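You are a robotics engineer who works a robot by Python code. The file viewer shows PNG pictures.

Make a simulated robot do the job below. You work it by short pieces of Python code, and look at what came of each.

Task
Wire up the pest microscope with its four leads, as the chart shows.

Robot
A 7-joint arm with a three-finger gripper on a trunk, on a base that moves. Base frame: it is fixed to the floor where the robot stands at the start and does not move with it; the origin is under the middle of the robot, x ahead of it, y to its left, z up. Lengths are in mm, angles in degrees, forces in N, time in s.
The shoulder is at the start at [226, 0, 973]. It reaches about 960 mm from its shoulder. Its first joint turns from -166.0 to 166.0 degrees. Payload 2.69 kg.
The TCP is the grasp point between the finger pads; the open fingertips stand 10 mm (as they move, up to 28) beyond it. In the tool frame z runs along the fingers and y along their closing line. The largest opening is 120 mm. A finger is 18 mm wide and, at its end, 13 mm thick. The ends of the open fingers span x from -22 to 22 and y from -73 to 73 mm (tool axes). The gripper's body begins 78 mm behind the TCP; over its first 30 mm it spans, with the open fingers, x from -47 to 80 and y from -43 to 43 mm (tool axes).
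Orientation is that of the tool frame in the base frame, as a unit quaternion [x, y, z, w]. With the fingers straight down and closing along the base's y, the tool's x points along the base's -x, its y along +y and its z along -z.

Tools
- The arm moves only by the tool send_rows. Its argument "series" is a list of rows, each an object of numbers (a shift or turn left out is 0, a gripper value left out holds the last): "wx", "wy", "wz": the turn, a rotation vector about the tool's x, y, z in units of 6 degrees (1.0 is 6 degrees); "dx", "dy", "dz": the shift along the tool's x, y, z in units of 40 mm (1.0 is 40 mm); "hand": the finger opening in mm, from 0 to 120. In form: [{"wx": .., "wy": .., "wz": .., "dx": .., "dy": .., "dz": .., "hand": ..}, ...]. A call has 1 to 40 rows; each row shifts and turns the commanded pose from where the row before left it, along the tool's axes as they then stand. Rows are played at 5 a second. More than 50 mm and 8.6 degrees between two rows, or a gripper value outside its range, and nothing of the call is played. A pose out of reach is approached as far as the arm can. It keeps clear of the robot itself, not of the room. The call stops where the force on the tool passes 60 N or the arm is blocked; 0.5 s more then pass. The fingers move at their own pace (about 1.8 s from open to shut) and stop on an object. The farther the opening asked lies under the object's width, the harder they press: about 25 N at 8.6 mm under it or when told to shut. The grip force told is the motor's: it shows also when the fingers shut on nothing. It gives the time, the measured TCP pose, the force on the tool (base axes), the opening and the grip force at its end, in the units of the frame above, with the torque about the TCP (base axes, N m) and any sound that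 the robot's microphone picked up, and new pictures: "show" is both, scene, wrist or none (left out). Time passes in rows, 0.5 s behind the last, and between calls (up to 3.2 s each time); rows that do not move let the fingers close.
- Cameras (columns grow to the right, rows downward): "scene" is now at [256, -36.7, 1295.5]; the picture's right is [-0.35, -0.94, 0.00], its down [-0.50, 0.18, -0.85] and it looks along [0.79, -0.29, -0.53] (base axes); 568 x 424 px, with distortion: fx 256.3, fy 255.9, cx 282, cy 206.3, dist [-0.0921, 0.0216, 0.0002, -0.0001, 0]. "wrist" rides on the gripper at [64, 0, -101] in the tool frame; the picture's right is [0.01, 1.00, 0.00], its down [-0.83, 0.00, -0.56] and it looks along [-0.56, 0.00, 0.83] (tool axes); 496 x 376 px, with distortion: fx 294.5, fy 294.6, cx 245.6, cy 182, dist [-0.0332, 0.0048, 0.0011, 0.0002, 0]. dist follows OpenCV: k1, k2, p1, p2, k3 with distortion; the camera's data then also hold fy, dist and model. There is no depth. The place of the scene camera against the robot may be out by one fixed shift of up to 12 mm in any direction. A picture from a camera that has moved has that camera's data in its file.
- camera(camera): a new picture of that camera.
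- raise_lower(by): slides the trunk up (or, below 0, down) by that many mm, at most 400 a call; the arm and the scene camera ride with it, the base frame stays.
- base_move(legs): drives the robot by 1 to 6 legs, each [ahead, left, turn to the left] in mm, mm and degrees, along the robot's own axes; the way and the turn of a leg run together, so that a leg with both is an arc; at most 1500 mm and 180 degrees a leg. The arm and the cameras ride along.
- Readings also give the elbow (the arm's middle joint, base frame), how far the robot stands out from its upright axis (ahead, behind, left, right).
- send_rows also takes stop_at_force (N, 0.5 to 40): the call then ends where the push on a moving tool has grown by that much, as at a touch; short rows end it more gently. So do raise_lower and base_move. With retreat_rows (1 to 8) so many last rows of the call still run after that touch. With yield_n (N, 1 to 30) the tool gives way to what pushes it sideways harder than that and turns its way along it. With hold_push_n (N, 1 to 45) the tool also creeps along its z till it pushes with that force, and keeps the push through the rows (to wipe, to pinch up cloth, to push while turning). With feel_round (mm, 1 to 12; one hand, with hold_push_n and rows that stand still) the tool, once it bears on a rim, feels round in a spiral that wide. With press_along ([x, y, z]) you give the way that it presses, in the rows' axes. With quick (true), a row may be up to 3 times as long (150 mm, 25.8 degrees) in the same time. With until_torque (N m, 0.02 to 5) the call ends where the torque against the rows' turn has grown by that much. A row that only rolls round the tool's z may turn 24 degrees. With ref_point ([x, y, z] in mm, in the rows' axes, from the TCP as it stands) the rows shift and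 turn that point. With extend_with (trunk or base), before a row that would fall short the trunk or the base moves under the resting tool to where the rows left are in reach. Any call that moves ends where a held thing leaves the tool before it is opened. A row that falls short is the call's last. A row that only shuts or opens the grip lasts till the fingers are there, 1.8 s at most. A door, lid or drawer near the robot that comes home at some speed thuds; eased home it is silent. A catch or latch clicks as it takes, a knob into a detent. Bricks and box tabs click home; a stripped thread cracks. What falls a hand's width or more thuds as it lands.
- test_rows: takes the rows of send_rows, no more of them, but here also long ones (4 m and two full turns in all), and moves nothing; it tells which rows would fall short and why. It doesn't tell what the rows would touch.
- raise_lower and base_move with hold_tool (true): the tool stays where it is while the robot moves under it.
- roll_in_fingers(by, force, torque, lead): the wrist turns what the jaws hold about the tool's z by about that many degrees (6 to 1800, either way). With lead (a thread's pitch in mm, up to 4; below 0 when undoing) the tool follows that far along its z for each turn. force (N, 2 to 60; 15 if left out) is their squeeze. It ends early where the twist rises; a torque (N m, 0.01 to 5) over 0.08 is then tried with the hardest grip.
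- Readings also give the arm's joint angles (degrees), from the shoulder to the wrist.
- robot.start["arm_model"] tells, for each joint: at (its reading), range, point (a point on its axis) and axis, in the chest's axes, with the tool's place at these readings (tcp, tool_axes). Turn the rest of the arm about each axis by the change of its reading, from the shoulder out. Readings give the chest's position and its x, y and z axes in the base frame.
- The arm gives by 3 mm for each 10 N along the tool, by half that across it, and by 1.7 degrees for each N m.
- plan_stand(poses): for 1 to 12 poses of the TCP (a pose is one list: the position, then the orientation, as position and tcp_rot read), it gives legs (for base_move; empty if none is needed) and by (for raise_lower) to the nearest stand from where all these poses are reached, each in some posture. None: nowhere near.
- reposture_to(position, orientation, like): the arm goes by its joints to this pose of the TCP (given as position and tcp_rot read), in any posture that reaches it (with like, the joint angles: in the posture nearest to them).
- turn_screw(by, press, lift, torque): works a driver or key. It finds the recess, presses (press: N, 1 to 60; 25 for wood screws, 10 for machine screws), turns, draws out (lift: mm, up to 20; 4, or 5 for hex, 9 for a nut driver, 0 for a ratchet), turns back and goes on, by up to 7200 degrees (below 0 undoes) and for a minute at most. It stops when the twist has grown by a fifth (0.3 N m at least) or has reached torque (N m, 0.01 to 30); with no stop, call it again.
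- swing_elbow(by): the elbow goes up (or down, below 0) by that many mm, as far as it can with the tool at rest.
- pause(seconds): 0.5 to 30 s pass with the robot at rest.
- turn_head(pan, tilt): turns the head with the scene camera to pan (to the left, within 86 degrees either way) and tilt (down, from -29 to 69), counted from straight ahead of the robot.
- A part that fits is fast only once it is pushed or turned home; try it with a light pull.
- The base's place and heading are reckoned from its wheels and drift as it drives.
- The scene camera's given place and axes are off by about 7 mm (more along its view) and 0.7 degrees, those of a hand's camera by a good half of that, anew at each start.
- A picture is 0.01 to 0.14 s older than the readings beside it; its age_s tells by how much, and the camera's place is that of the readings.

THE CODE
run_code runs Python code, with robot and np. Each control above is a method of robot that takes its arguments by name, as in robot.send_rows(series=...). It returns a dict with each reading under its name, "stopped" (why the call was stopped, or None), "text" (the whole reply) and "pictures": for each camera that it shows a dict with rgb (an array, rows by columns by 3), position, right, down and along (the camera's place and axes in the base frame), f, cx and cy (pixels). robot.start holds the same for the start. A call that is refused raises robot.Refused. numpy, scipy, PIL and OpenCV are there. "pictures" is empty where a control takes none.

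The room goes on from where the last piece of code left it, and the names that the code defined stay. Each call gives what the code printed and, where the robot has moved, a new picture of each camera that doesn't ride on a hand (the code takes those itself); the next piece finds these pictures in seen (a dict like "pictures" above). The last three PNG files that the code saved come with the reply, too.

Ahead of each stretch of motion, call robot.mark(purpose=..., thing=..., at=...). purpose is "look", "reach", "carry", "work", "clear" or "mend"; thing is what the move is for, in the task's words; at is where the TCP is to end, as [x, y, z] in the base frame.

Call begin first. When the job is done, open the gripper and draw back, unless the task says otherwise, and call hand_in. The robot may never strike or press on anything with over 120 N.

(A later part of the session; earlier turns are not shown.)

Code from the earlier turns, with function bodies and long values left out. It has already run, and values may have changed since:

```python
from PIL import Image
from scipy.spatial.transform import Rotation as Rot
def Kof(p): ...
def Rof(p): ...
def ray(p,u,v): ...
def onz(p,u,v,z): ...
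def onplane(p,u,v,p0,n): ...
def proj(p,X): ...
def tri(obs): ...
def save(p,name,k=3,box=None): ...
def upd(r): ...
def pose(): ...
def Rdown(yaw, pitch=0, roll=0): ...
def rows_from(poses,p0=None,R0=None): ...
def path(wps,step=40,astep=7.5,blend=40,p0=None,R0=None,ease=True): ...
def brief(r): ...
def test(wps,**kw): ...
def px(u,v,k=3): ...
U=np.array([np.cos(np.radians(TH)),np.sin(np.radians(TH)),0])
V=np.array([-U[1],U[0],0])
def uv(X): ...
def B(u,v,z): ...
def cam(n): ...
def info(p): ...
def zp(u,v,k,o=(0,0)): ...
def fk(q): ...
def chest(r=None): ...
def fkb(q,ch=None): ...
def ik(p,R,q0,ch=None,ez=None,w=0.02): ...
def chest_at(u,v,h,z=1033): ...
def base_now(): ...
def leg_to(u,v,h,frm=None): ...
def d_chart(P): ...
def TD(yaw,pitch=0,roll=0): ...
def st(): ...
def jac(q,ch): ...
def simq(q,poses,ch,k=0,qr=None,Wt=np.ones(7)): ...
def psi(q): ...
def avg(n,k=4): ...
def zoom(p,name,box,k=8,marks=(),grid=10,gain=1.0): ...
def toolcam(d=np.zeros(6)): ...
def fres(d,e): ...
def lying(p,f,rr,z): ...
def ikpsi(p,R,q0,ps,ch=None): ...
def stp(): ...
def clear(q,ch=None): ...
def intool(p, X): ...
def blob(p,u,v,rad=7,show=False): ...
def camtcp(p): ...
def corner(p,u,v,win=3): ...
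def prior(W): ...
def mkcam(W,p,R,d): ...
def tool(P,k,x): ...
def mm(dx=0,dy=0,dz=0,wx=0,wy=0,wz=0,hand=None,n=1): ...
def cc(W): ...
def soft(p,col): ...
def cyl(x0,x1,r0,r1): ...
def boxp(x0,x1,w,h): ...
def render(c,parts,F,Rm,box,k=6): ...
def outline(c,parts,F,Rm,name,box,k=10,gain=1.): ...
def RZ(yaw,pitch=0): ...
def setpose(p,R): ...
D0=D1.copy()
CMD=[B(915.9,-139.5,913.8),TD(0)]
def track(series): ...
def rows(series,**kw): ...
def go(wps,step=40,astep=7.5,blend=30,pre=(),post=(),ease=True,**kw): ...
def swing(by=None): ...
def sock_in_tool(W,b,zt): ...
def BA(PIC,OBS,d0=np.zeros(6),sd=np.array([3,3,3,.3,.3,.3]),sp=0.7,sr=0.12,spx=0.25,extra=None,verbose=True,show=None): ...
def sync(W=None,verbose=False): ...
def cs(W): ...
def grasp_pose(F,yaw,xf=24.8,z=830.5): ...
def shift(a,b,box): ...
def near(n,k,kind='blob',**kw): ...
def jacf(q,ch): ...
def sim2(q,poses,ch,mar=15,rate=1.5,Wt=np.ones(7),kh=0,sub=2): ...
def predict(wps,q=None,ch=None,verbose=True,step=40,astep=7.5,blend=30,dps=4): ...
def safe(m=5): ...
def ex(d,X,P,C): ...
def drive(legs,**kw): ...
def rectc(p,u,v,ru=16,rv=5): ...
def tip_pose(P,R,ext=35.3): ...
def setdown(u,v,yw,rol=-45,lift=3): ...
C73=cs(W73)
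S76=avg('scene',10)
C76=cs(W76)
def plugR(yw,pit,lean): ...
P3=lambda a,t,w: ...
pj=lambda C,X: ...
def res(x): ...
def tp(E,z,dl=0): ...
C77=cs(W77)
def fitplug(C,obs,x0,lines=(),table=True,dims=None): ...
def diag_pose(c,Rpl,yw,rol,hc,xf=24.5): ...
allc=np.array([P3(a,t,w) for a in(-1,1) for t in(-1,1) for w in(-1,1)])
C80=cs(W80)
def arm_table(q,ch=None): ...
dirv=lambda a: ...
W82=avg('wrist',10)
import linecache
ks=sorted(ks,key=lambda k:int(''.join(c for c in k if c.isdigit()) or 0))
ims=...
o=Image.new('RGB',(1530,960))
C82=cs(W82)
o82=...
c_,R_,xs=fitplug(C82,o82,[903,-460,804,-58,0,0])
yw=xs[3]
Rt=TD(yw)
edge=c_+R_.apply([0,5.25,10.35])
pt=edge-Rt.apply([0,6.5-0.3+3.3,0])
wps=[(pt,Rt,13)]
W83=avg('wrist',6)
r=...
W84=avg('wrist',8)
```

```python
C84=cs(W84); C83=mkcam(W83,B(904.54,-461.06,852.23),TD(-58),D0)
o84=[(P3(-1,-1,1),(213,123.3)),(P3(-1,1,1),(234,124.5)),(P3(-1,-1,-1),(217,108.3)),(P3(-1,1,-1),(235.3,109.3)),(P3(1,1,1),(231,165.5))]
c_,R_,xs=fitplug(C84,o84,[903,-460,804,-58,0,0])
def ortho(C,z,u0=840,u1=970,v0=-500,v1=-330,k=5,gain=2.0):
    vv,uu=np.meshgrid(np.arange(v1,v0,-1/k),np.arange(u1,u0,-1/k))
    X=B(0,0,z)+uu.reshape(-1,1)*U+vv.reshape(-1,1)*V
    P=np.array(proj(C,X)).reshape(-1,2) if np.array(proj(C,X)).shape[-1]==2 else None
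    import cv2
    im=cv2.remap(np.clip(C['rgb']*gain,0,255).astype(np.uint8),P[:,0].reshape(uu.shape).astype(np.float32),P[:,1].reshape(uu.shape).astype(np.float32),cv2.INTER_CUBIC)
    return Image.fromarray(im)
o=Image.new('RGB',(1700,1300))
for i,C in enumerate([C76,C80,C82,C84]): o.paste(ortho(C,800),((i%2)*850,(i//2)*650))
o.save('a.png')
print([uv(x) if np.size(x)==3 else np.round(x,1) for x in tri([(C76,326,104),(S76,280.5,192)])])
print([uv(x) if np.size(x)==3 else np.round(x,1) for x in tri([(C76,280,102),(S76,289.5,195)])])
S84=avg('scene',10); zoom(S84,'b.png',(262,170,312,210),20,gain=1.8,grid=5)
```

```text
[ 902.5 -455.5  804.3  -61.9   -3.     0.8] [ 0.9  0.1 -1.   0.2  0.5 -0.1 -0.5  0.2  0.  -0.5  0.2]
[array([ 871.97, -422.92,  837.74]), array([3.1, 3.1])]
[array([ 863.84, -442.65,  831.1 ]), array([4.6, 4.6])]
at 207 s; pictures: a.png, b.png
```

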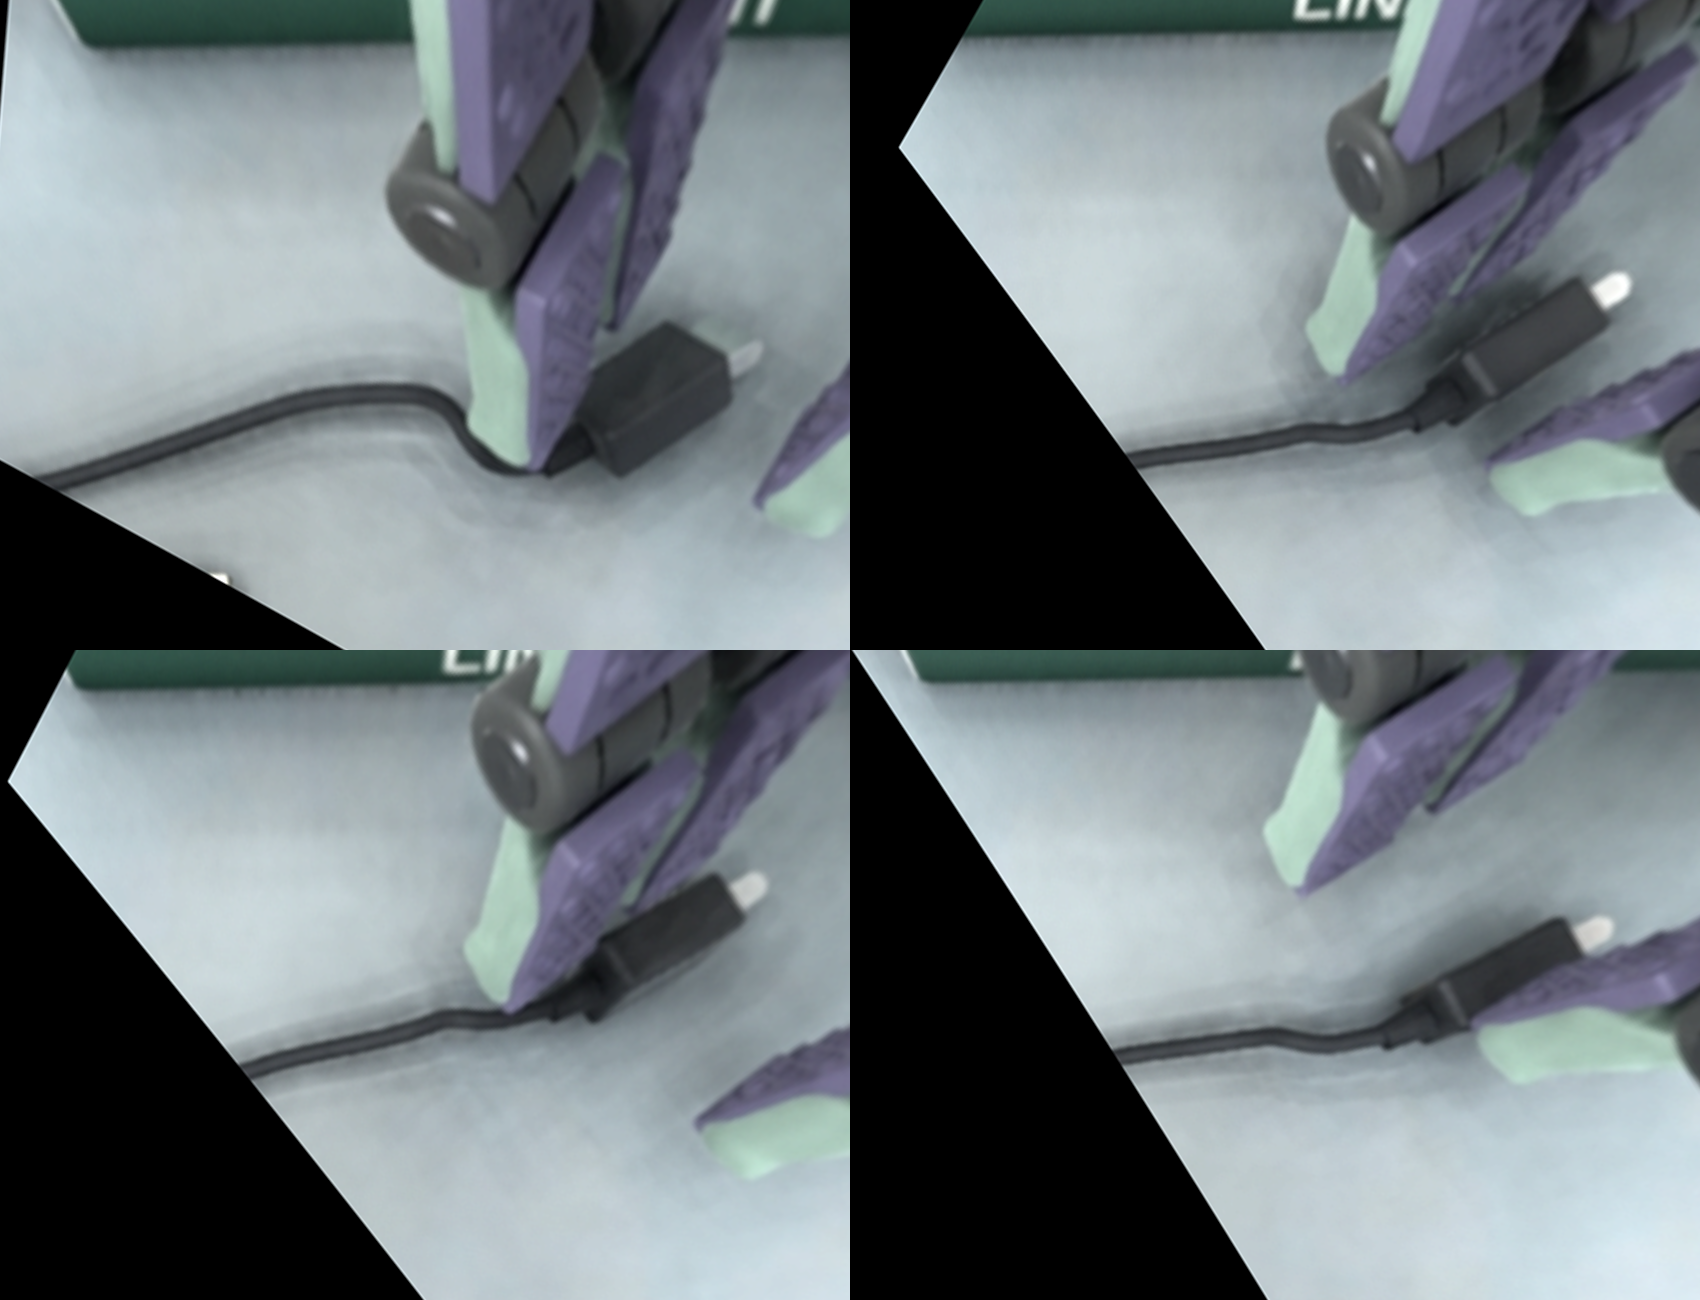

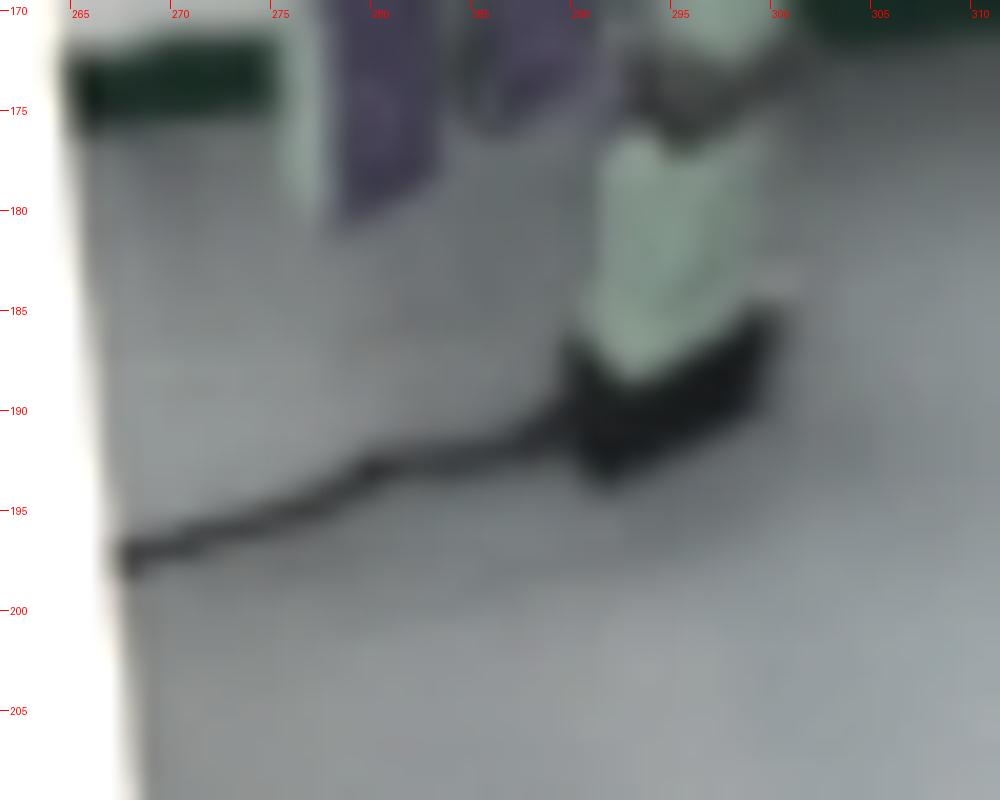

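```python
TR=800.5; RHO=20; OPEN=25
yw=-61.5; Rt=TD(yw,0,RHO); rgt=dirv(yw+90); fwd=dirv(yw)
O=c_+rgt*5.1+fwd*(12.8-24.0); O[2]=TR      # pivot edge, at the tool's x=0
def ptip(y,h,op=OPEN,R=Rt): return O+rgt*y+[0,0,h]-R.apply([0,op/2+0.1,28.3])
print(uv(Rt.apply([0,1,0])),uv(rgt))
wps=[(ptip(-4.3,29),Rt,OPEN),(ptip(-4.3,23.0),Rt,OPEN)]
q=predict(wps,blend=2); assert safe(10)
robot.mark(purpose='mend',thing='black lead, free plug (roll it flat and grip)',at=[float(x) for x in ptip(15,13)])
r=go(wps,step=10,blend=2)
W85=avg('wrist',8); sync(W85); zoom(W85,'a.png',(215,120,315,230),9,gain=2.4)
```

```text
[0.83 0.45 0.34] [0.88 0.48 0.  ]
end [ 83. 103. -91. 125. -84.  63. -76.] psi 78 min {'up': 235, 'fore': 63, 'wr': 43, 'cam': 33, 'lim': 16, 'err': 0, 'worst': 63}
stopped: None | clock: 208.6 | position: [728.5, -670.6, 846.2] | tcp_rot: [0.612, 0.772, 0.137, 0.108] | force: [0.0, -0.8, -0.3] | moment: [-0.01, 0.0, 0.0] | grip_width: 25.0 | gripper_force: 0.1 | joint angles: [83.2, 102.9, -90.6, 124.9, -84.5, 62.7, -76.1] | elbow: [311.8, -812.0, 1109.3]
  > joints allow a turn about the tool's z of: [170.0, -90.0]
uvz [ 878.69 -456.42  846.2 ] yaw -61.6 pitch -0.1 elbow [ 513.56 -702.01 1109.3 ] {'up': 251, 'fore': 69, 'wr': 49, 'cam': 34} chest z 1029.2
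psi 78.2
cmd [ 878.92 -455.53  845.78] diff [-0.23 -0.89  0.42] [ 0.07 -0.07 -0.12]
sync [ 0.17 -0.37  0.03] [ 0.01 -0.01 -0.01] -> [ 879.09 -455.9   845.81]
at 209 s; pictures: scene, a.png
```

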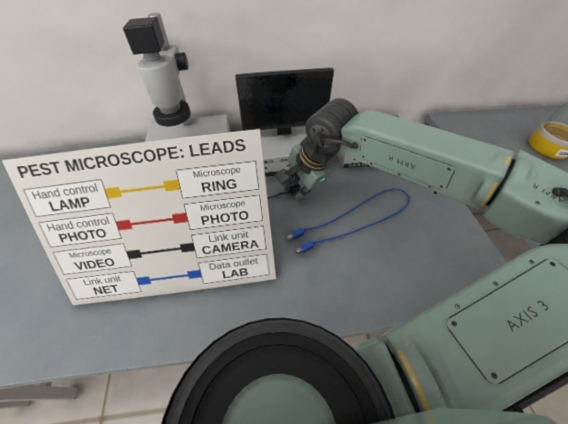

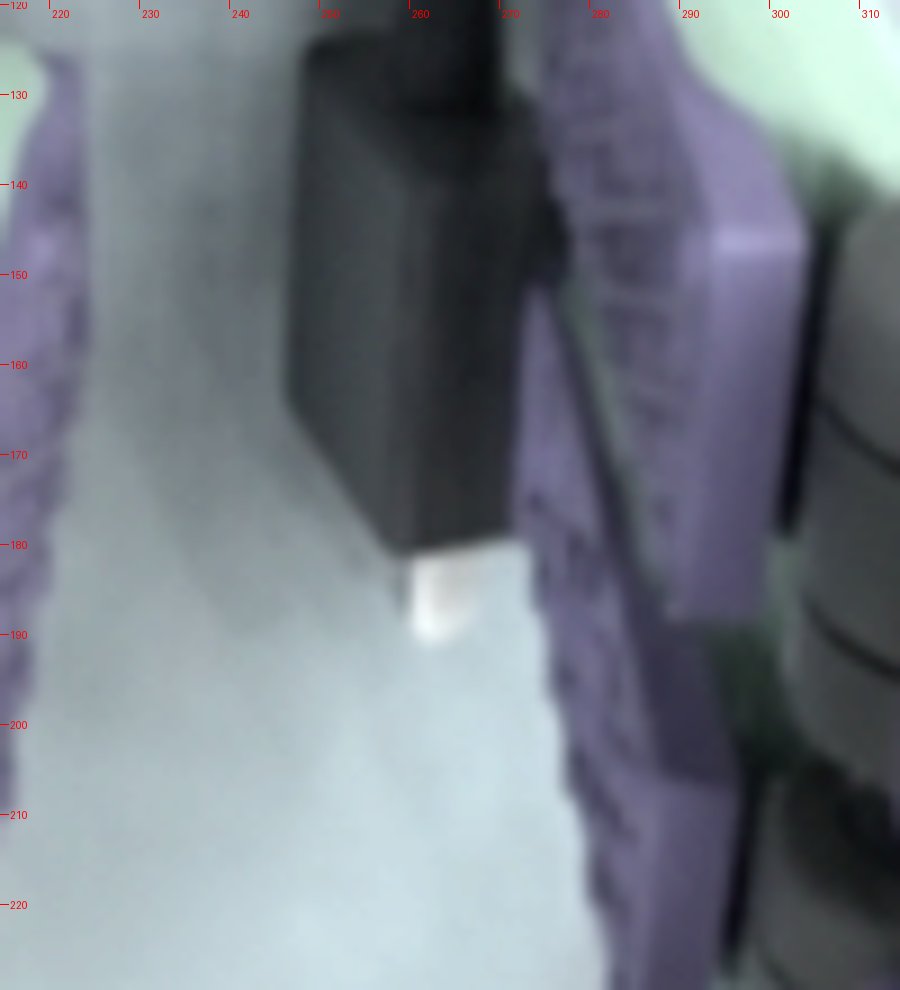

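```python
def wmove(dy,dh,n=1,hand=None,R=None):
    d=(R or CMD[1]).inv().apply(rgt*dy+np.array([0,0,dh])); return mm(*d,n=n,hand=hand)
z0=CMD[0][2]
r=rows(wmove(0,-6,n=8),stop_at_force=2)
print('went down',z0-CMD[0][2]); print(r['text'][:200])
W86=avg('wrist',6); zoom(W86,'a.png',(215,120,315,230),9,gain=2.4)
```

```text
stopped: stopped in row 8: the force on the tool changed by as much as was asked; the commanded pose now lies on the row's line, as far along as the tool got | clock: 210.7 | position: [728.2, -671.0, 843.0] | tcp_rot: [0.611, 0.772, 0.135, 0.108] | force: [-0.3, 0.1, 0.0] | moment: [0.02, -0.01, 0.02] | grip_width: 25.0 | gripper_force: 0.0 | joint angles: [83.2, 102.7, -91.0, 124.9, -84.9, 62.5, -76.0] | elbow: [313.5, -813.1, 1108.8]
  > joints allow a turn about the tool's z of: [190.0, -90.0]
uvz [ 878.51 -456.88  843.  ] yaw -61.6 pitch 0.1 elbow [ 515.49 -702.62 1108.8 ] {'up': 251, 'fore': 70, 'wr': 50, 'cam': 36} chest z 1029.2
psi 78.2
CMD reset
cmd [ 878.51 -456.88  843.  ] diff [0. 0. 0.] [0. 0. 0.]
went down 2.812058001227456
clock: 210.7
position: [728.2, -671.0, 843.0]
tcp_rot: [0.611, 0.772, 0.135, 0.108]
force: [-0.3, 0.1, 0.0]
moment: [0.02, -0.01, 0.02]
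grip_width: 25.0
gripper_force: 0.0
joint angles: [83.2, 102.7,
at 211 s; pictures: scene, a.png
```

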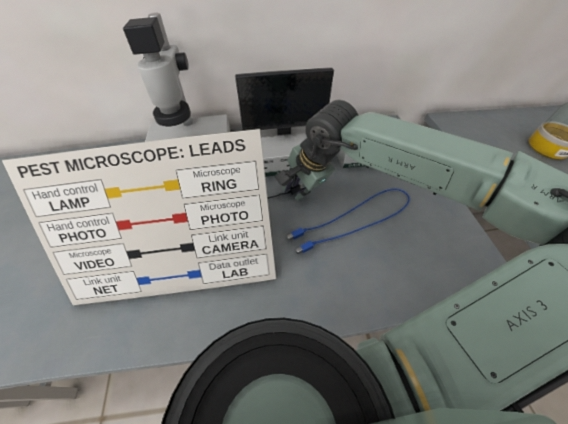

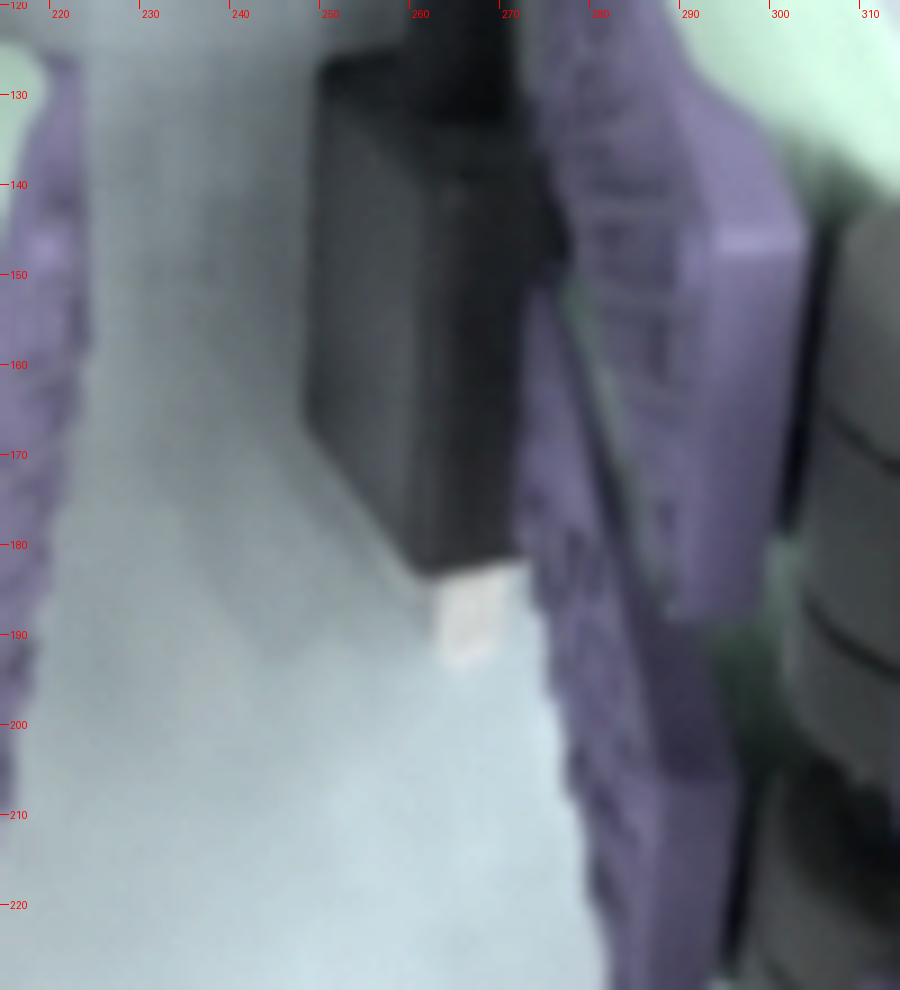

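```python
r0=20.75
arc=lambda a,pre:np.array([(r0-pre)*np.sin(np.radians(a)),(r0-pre)*np.cos(np.radians(a))])
pts=[arc(-11.7,0),arc(-11.7,1.2),arc(-1,1.2),arc(10,1.2),arc(21,1.3),arc(32,1.5)]
ser=sum([wmove(*(b-a)) for a,b in zip(pts,pts[1:])],[])+[{},{}]
r=rows(ser); Pnow=pts[-1]
W87=avg('wrist',8); zoom(W87,'a.png',(205,110,305,220),9,gain=2.4); print(Pnow)
```

```text
stopped: None | clock: 212.1 | position: [742.5, -668.2, 838.3] | tcp_rot: [0.61, 0.773, 0.138, 0.109] | force: [-0.3, -0.8, 0.7] | moment: [0.0, -0.02, 0.0] | grip_width: 25.0 | gripper_force: 0.1 | joint angles: [80.6, 102.4, -91.9, 123.3, -85.8, 62.2, -75.0] | elbow: [329.1, -812.9, 1104.6]
  > mean force: [1.12, -0.3, 1.76]
  > joints allow a turn about the tool's z of: [230.0, -90.0]
uvz [ 891.57 -450.44  838.3 ] yaw -61.4 pitch 0.0 elbow [ 530.5  -698.35 1104.6 ] {'up': 249, 'fore': 63, 'wr': 45, 'cam': 44} chest z 1029.1
psi 78.2
cmd [ 891.17 -450.01  839.01] diff [ 0.41 -0.43 -0.71] [ 0.17 -0.3   0.18]
[10.2  16.32]
at 212 s; pictures: scene, a.png
```

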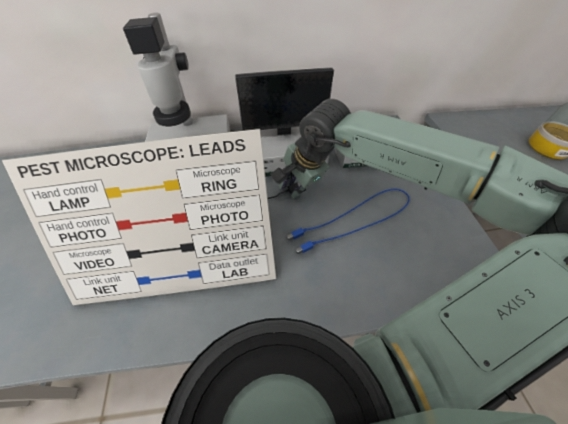

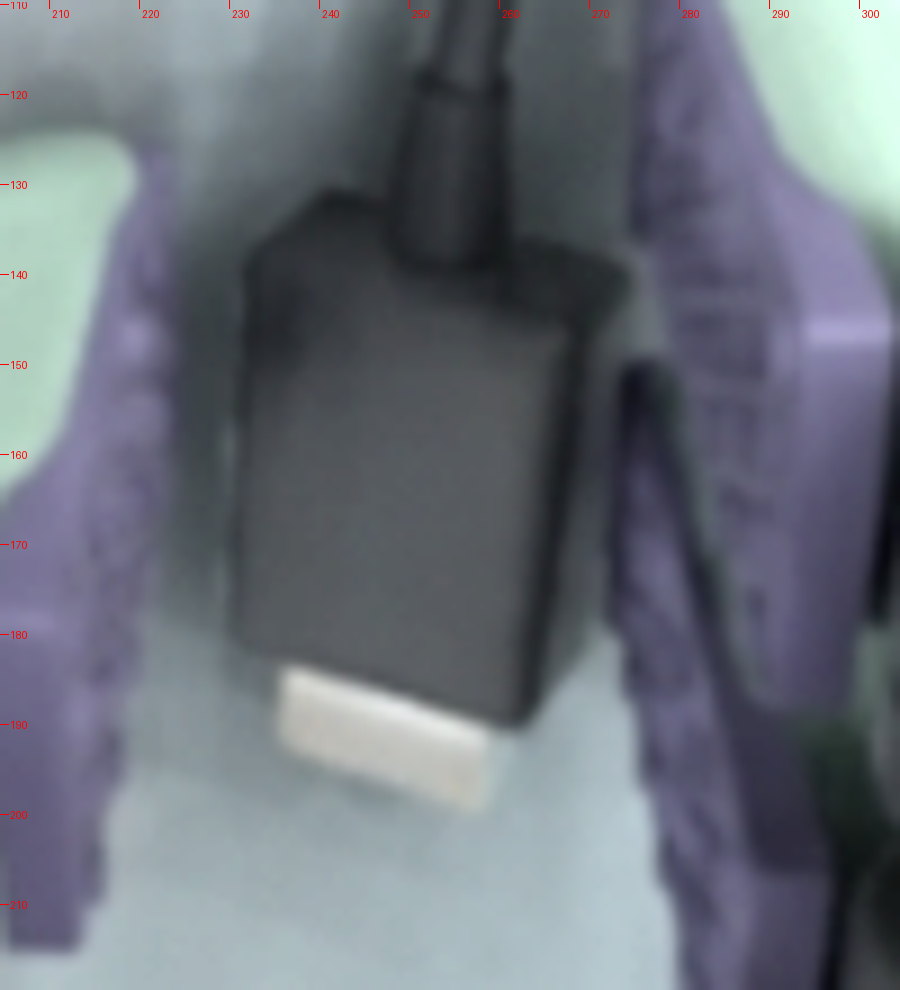

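```python
def intool(W,obs,x0,lines=()):
    C=cs(W); c,R,x=fitplug(C,obs,x0,lines=lines,table=False)
    Rrel=CMD[1].inv()*R
    for p in allc: print(p,CMD[1].inv().apply(c+R.apply(p)-CMD[0]).round(1))
    return c,R,x
o87=[(P3(-1,-1,-1),(231.3,138.7)),(P3(-1,1,-1),(241.3,130.3)),(P3(-1,1,1),(275,139.3)),(P3(-1,-1,1),(268,146.3)),(P3(1,-1,1),(263,191)),(P3(1,-1,-1),(230.3,181.5))]
c_,R_,xs=intool(W87,o87,[908,-452,804,-62,0,-45])
C87=cs(W87)
fing=[CMD[0]+CMD[1].apply(p) for p in [(-4,12.6,35.2),(-22,12.6,35.2),(22,12.6,35.2),(4,12.6,35.2),(9,-12.6,35.2),(-9,-12.6,35.2)]]
zoom(W87,'a.png',(205,90,305,220),9,gain=2.4,marks=[tuple(pj(C87,c_+R_.apply(p))) for p in allc]+[tuple(pj(C87,f)) for f in fing])
```

```text
[ 908.2 -453.1  806.5  -64.7    1.8  -42.5] [-0.2 -1.1 -0.8  1.2  0.6  0.4 -0.4  0.2  0.7  0.1 -0.  -0.7]
[-12.8   -5.05 -10.15] [ 2.5 -9.2 36. ]
[-12.8   -5.05  10.15] [ 2.2  8.8 26.6]
[-12.8    5.05 -10.15] [ 1.9 -4.5 44.9]
[-12.8    5.05  10.15] [ 1.6 13.5 35.5]
[ 12.8   -5.05 -10.15] [-23.1 -10.2  34.8]
[12.8  -5.05 10.15] [-23.4   7.8  25.4]
[ 12.8    5.05 -10.15] [-23.7  -5.6  43.7]
[12.8   5.05 10.15] [-24.   12.4  34.3]
at 212 s; pictures: a.png
```

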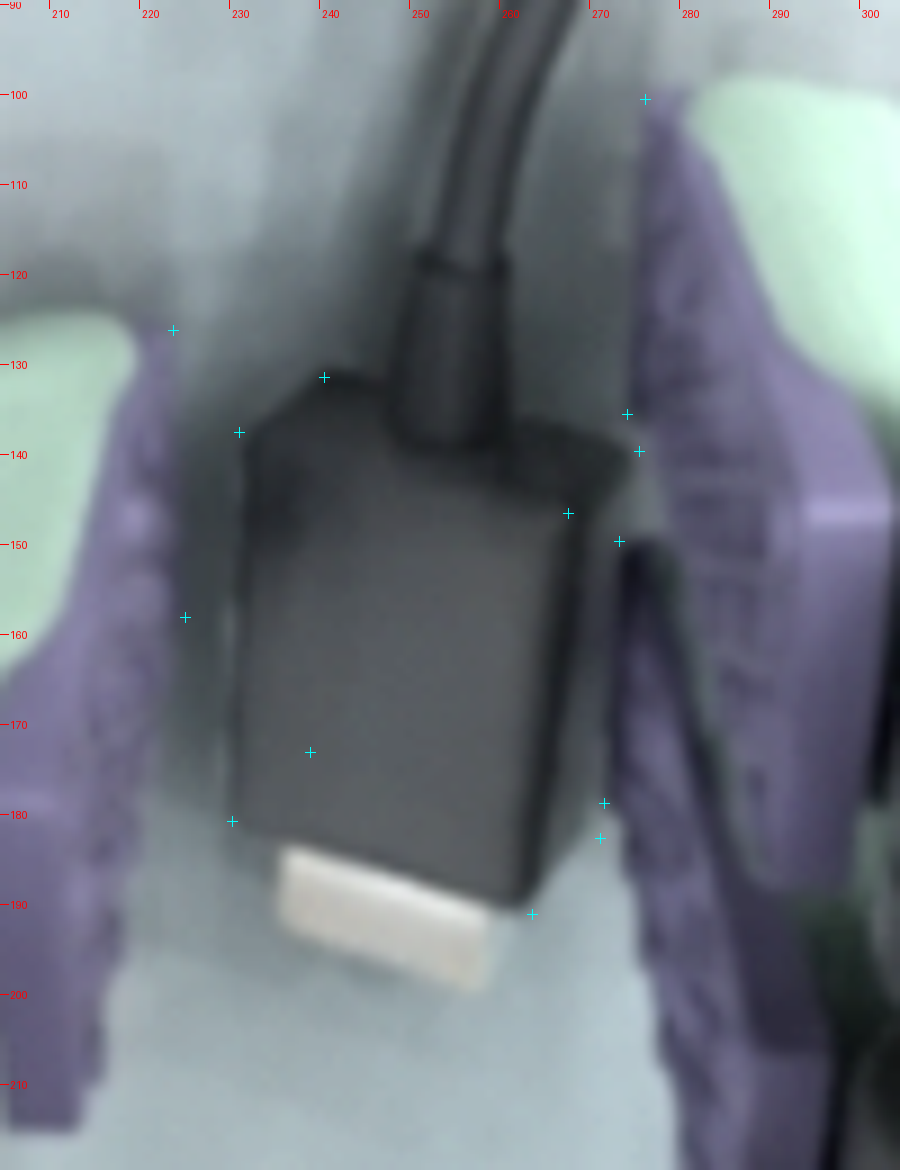

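```python
Pw=CMD[0]+CMD[1].apply([0,12.6,28.3]); Rc=CMD[1]
def pw(y,h,drho):
    R=Rot.from_rotvec(fwd*drho,degrees=True)*Rc
    return Pw+rgt*(y-Pnow[0])+[0,0,h-Pnow[1]]-R.apply([0,12.6,28.3]),R,OPEN
wps=[pw(12.0,14.7,-1),pw(13.5,13.2,-2),pw(14.7,11.7,-3.5),pw(15.5,10.4,-5)]
print([uv(w[1].apply([0,1,0])) for w in wps])
r=rows(rows_from(wps,CMD[0],CMD[1])+[{},{}])
W88=avg('wrist',8); zoom(W88,'a.png',(205,110,305,220),9,gain=2.4)
```

```text
[array([0.83, 0.45, 0.32]), array([0.84, 0.45, 0.31]), array([0.84, 0.46, 0.28]), array([0.85, 0.46, 0.26])]
stopped: None | clock: 213.6 | position: [748.9, -665.1, 835.1] | tcp_rot: [0.615, 0.778, 0.103, 0.08] | force: [0.2, 0.1, 1.0] | moment: [0.05, 0.02, 0.03] | grip_width: 25.0 | gripper_force: 0.0 | joint angles: [76.1, 103.8, -93.0, 119.5, -83.0, 66.1, -75.1] | elbow: [358.7, -810.8, 1114.1]
  > mean force: [-0.29, -0.15, -0.08]
  > joints allow a turn about the tool's z of: [200.0, -90.0]
uvz [ 896.94 -445.77  835.1 ] yaw -61.5 pitch -0.1 elbow [ 558.51 -688.57 1114.1 ] {'up': 244, 'fore': 58, 'wr': 41, 'cam': 55} chest z 1029.2
psi 76.6
cmd [ 897.61 -446.51  834.87] diff [-0.67  0.74  0.23] [ 0.24 -0.01  0.09]
at 214 s; pictures: scene, a.png
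```

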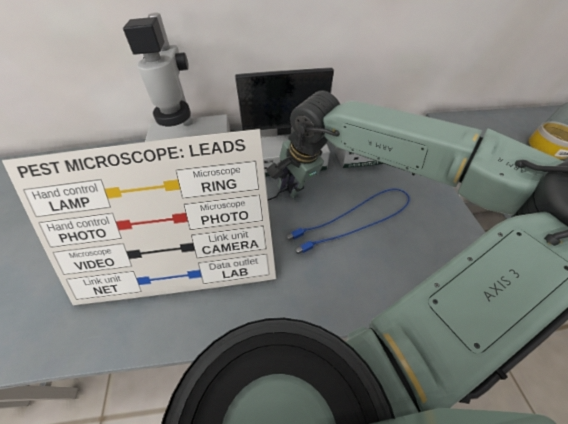

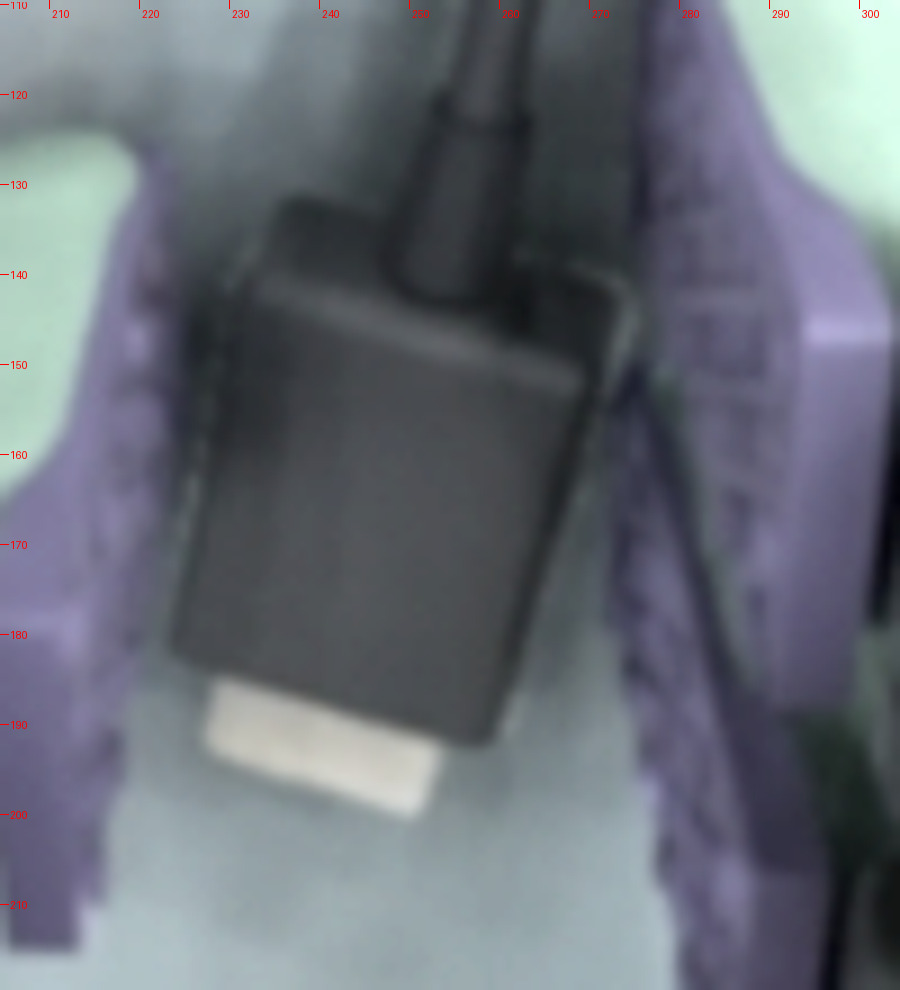

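```python
o88=[(P3(-1,-1,-1),(231.3,140)),(P3(-1,1,-1),(235.7,130.5)),(P3(-1,1,1),(274.5,141.3)),(P3(-1,-1,1),(270.7,152)),(P3(1,-1,1),(259,193.2)),(P3(1,-1,-1),(222.7,183))]
c_,R_,xs=intool(W88,o88,[912,-452,804,-72,0,-62])
C88=cs(W88)
zoom(W88,'a.png',(205,90,305,220),9,gain=2.4,marks=[tuple(pj(C88,c_+R_.apply(p))) for p in allc])
```

```text
[ 908.  -450.9  805.8  -71.5   -5.7  -63.3] [-0.9 -0.1 -0.2  0.6 -0.1  0.9  0.8 -0.4  0.5 -0.1 -0.2 -0.9]
[-12.8   -5.05 -10.15] [ 5.8 -9.  26.4]
[-12.8   -5.05  10.15] [ 1.8 10.4 22.2]
[-12.8    5.05 -10.15] [ 5.9 -6.9 36.3]
[-12.8    5.05  10.15] [ 1.9 12.6 32.1]
[ 12.8   -5.05 -10.15] [-19.3 -14.   27.8]
[12.8  -5.05 10.15] [-23.3   5.5  23.6]
[ 12.8    5.05 -10.15] [-19.2 -11.8  37.6]
[12.8   5.05 10.15] [-23.2   7.6  33.4]
at 214 s; pictures: a.png
```

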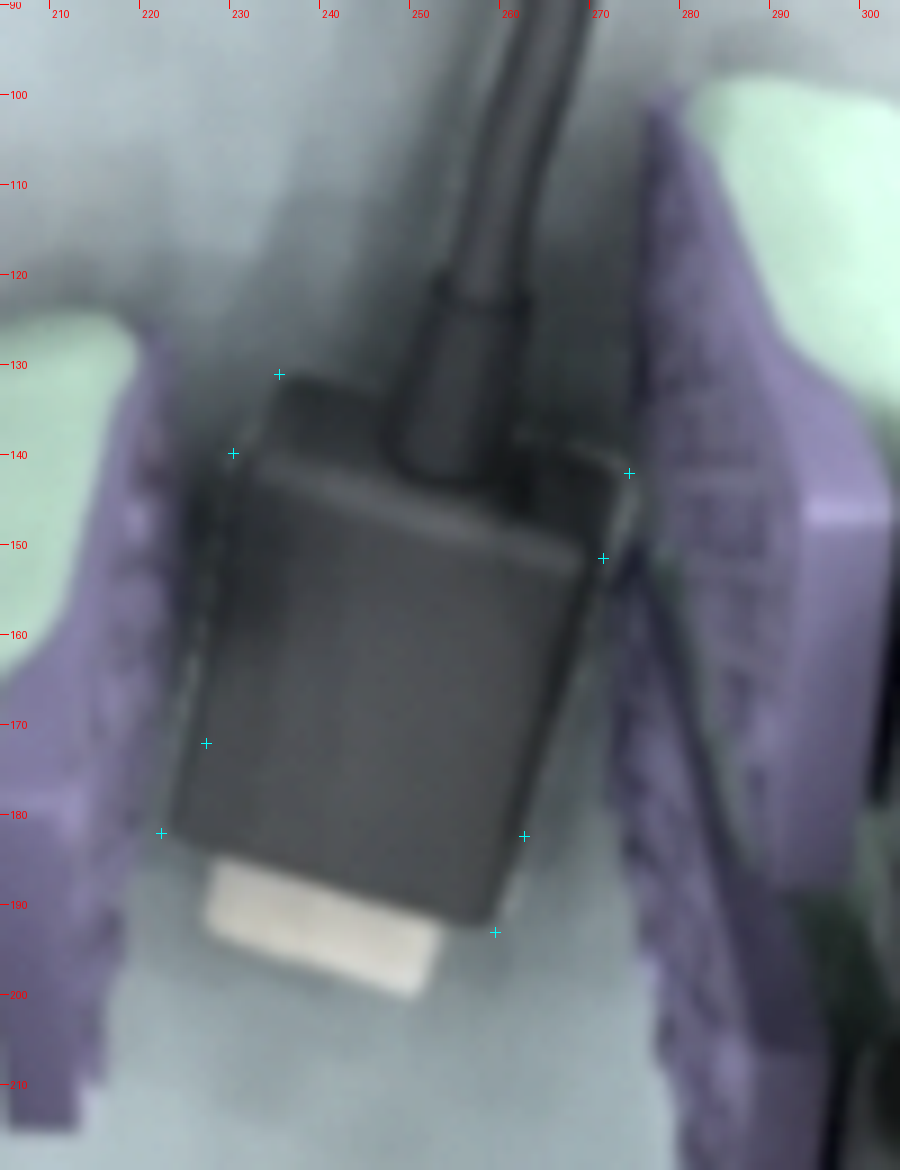

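```python
r=rows([{'hand':0},{}])
W89=avg('wrist',8); zoom(W89,'a.png',(205,110,305,220),9,gain=2.4)
```

```text
stopped: None | clock: 214.6 | position: [749.0, -664.7, 834.1] | tcp_rot: [0.615, 0.778, 0.103, 0.08] | force: [0.1, -0.1, -0.3] | moment: [0.0, -0.04, -0.01] | grip_width: 21.0 | gripper_force: 24.5 | joint angles: [76.1, 103.8, -93.1, 119.6, -83.1, 66.1, -75.1] | elbow: [355.6, -809.5, 1113.7]
  > mean force: [0.07, -0.28, 0.21]
  > joints allow a turn about the tool's z of: [200.0, -90.0]
uvz [ 896.93 -445.36  834.1 ] yaw -61.5 pitch -0.1 elbow [ 555.18 -688.13 1113.7 ] {'up': 244, 'fore': 58, 'wr': 41, 'cam': 55} chest z 1029.2
psi 76.5
cmd [ 897.61 -446.51  834.87] diff [-0.68  1.16 -0.77] [ 0.24 -0.01  0.09]
at 215 s; pictures: scene, a.png
```

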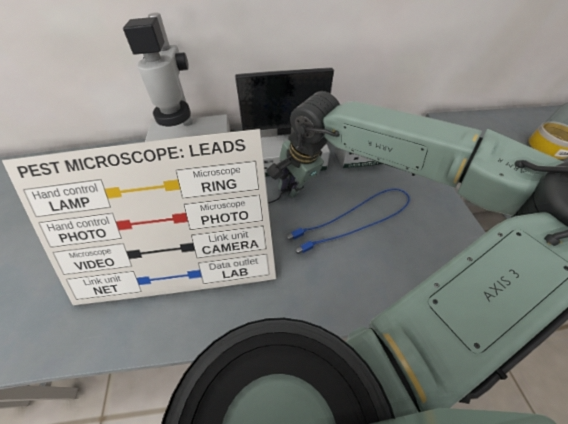

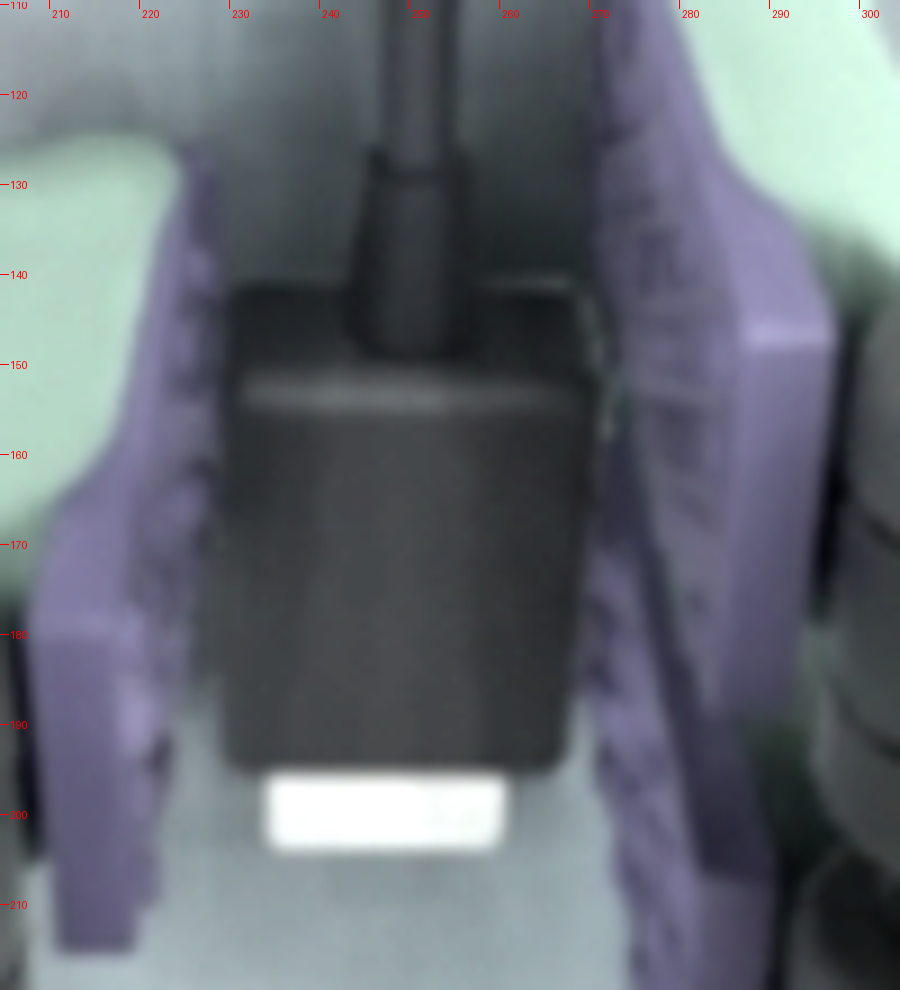

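```python
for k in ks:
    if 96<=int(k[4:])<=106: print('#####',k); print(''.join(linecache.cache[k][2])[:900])
names=[n for n in ['W57','W58','W59','W60','W61','W62'] if n in globals()][:5]+['W89']
o=Image.new('RGB',(1620,1320))
for i,n in enumerate(names):
    zoom(globals()[n],'t.png',(205,115,295,225),6,gain=2.2); o.paste(Image.open('t.png'),((i%3)*540,(i//3)*660))
o.save('a.png'); print(names)
```

```text
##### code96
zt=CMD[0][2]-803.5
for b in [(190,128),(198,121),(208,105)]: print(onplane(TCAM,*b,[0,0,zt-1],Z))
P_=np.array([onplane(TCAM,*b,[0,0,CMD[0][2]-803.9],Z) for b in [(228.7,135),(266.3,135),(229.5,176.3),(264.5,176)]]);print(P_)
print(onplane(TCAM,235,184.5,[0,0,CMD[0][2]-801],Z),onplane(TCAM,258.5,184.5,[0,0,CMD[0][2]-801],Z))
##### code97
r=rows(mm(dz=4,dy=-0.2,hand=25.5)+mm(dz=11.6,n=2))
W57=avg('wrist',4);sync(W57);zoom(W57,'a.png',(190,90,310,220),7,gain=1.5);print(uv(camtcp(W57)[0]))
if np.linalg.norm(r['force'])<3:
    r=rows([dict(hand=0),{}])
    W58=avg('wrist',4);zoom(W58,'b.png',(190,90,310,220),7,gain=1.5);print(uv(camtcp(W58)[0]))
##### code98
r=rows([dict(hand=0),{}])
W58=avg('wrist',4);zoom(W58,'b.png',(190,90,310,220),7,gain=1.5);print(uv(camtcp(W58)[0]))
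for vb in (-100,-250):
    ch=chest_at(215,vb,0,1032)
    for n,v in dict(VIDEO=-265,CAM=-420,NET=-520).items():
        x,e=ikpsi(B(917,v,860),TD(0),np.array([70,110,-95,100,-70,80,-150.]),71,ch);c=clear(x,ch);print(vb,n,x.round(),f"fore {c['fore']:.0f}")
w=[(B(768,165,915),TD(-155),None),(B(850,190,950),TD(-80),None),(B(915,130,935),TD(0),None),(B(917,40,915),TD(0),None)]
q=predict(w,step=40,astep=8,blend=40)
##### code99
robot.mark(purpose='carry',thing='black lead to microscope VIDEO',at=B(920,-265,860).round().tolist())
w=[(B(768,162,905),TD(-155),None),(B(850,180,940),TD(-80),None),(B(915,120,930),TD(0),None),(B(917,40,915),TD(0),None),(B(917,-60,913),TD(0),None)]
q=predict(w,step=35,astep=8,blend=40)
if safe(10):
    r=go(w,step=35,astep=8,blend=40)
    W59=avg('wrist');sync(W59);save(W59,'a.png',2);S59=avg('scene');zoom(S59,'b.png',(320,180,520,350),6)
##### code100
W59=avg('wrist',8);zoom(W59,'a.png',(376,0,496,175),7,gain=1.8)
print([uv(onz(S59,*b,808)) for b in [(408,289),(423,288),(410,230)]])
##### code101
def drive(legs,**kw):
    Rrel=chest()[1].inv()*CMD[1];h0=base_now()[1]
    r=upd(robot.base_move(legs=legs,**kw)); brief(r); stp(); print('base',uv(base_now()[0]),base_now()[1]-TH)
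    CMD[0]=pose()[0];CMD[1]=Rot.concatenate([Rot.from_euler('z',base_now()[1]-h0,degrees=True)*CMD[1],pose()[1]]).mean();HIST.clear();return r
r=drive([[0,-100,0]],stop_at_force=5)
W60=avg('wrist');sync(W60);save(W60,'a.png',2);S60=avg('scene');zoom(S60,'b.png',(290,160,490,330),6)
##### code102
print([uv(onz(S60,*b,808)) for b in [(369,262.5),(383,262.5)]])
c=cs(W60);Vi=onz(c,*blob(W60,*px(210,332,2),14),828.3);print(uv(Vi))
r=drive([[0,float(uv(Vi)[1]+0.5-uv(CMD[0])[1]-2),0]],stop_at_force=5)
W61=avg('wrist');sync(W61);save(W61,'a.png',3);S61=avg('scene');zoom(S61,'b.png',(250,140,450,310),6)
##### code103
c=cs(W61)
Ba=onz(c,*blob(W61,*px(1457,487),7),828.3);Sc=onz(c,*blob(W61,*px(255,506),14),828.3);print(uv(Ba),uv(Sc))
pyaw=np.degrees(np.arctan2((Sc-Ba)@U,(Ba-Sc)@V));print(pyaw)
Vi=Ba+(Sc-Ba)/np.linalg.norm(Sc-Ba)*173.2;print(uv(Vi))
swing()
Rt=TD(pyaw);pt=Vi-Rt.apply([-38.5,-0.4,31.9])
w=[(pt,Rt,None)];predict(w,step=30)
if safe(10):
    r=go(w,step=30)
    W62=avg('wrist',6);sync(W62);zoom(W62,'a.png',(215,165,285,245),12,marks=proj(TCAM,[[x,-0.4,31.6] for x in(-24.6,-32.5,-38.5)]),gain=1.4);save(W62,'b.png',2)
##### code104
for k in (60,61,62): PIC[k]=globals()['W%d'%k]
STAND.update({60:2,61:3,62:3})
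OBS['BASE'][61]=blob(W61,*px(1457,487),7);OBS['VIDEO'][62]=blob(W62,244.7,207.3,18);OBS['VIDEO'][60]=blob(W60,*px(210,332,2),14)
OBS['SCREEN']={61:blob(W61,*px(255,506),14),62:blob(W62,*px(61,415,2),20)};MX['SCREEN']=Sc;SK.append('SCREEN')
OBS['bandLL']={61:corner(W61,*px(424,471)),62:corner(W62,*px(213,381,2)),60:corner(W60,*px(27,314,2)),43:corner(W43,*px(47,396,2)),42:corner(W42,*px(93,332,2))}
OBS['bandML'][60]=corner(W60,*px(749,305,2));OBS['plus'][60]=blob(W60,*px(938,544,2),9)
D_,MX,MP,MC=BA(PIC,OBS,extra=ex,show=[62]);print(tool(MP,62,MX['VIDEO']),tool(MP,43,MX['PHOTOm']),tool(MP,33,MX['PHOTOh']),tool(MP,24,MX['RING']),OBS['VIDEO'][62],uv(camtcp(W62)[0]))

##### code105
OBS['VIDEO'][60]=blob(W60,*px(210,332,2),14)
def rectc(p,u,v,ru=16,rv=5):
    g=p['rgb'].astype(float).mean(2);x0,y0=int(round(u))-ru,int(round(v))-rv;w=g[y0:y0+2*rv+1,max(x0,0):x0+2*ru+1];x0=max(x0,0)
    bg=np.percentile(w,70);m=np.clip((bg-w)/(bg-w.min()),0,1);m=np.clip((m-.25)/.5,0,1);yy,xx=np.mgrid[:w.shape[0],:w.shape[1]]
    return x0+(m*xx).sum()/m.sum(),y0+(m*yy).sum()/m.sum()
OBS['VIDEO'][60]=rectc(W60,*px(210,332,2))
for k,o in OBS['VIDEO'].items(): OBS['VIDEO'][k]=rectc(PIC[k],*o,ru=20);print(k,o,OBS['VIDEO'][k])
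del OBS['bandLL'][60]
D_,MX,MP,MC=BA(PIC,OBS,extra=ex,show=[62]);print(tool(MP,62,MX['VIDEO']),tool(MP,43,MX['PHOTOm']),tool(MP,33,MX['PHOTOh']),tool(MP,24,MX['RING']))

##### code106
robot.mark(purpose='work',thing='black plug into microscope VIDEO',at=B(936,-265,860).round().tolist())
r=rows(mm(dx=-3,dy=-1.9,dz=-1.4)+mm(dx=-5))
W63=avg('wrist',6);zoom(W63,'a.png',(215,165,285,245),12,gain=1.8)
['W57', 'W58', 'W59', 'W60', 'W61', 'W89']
at 215 s; pictures: t.png, a.png
```

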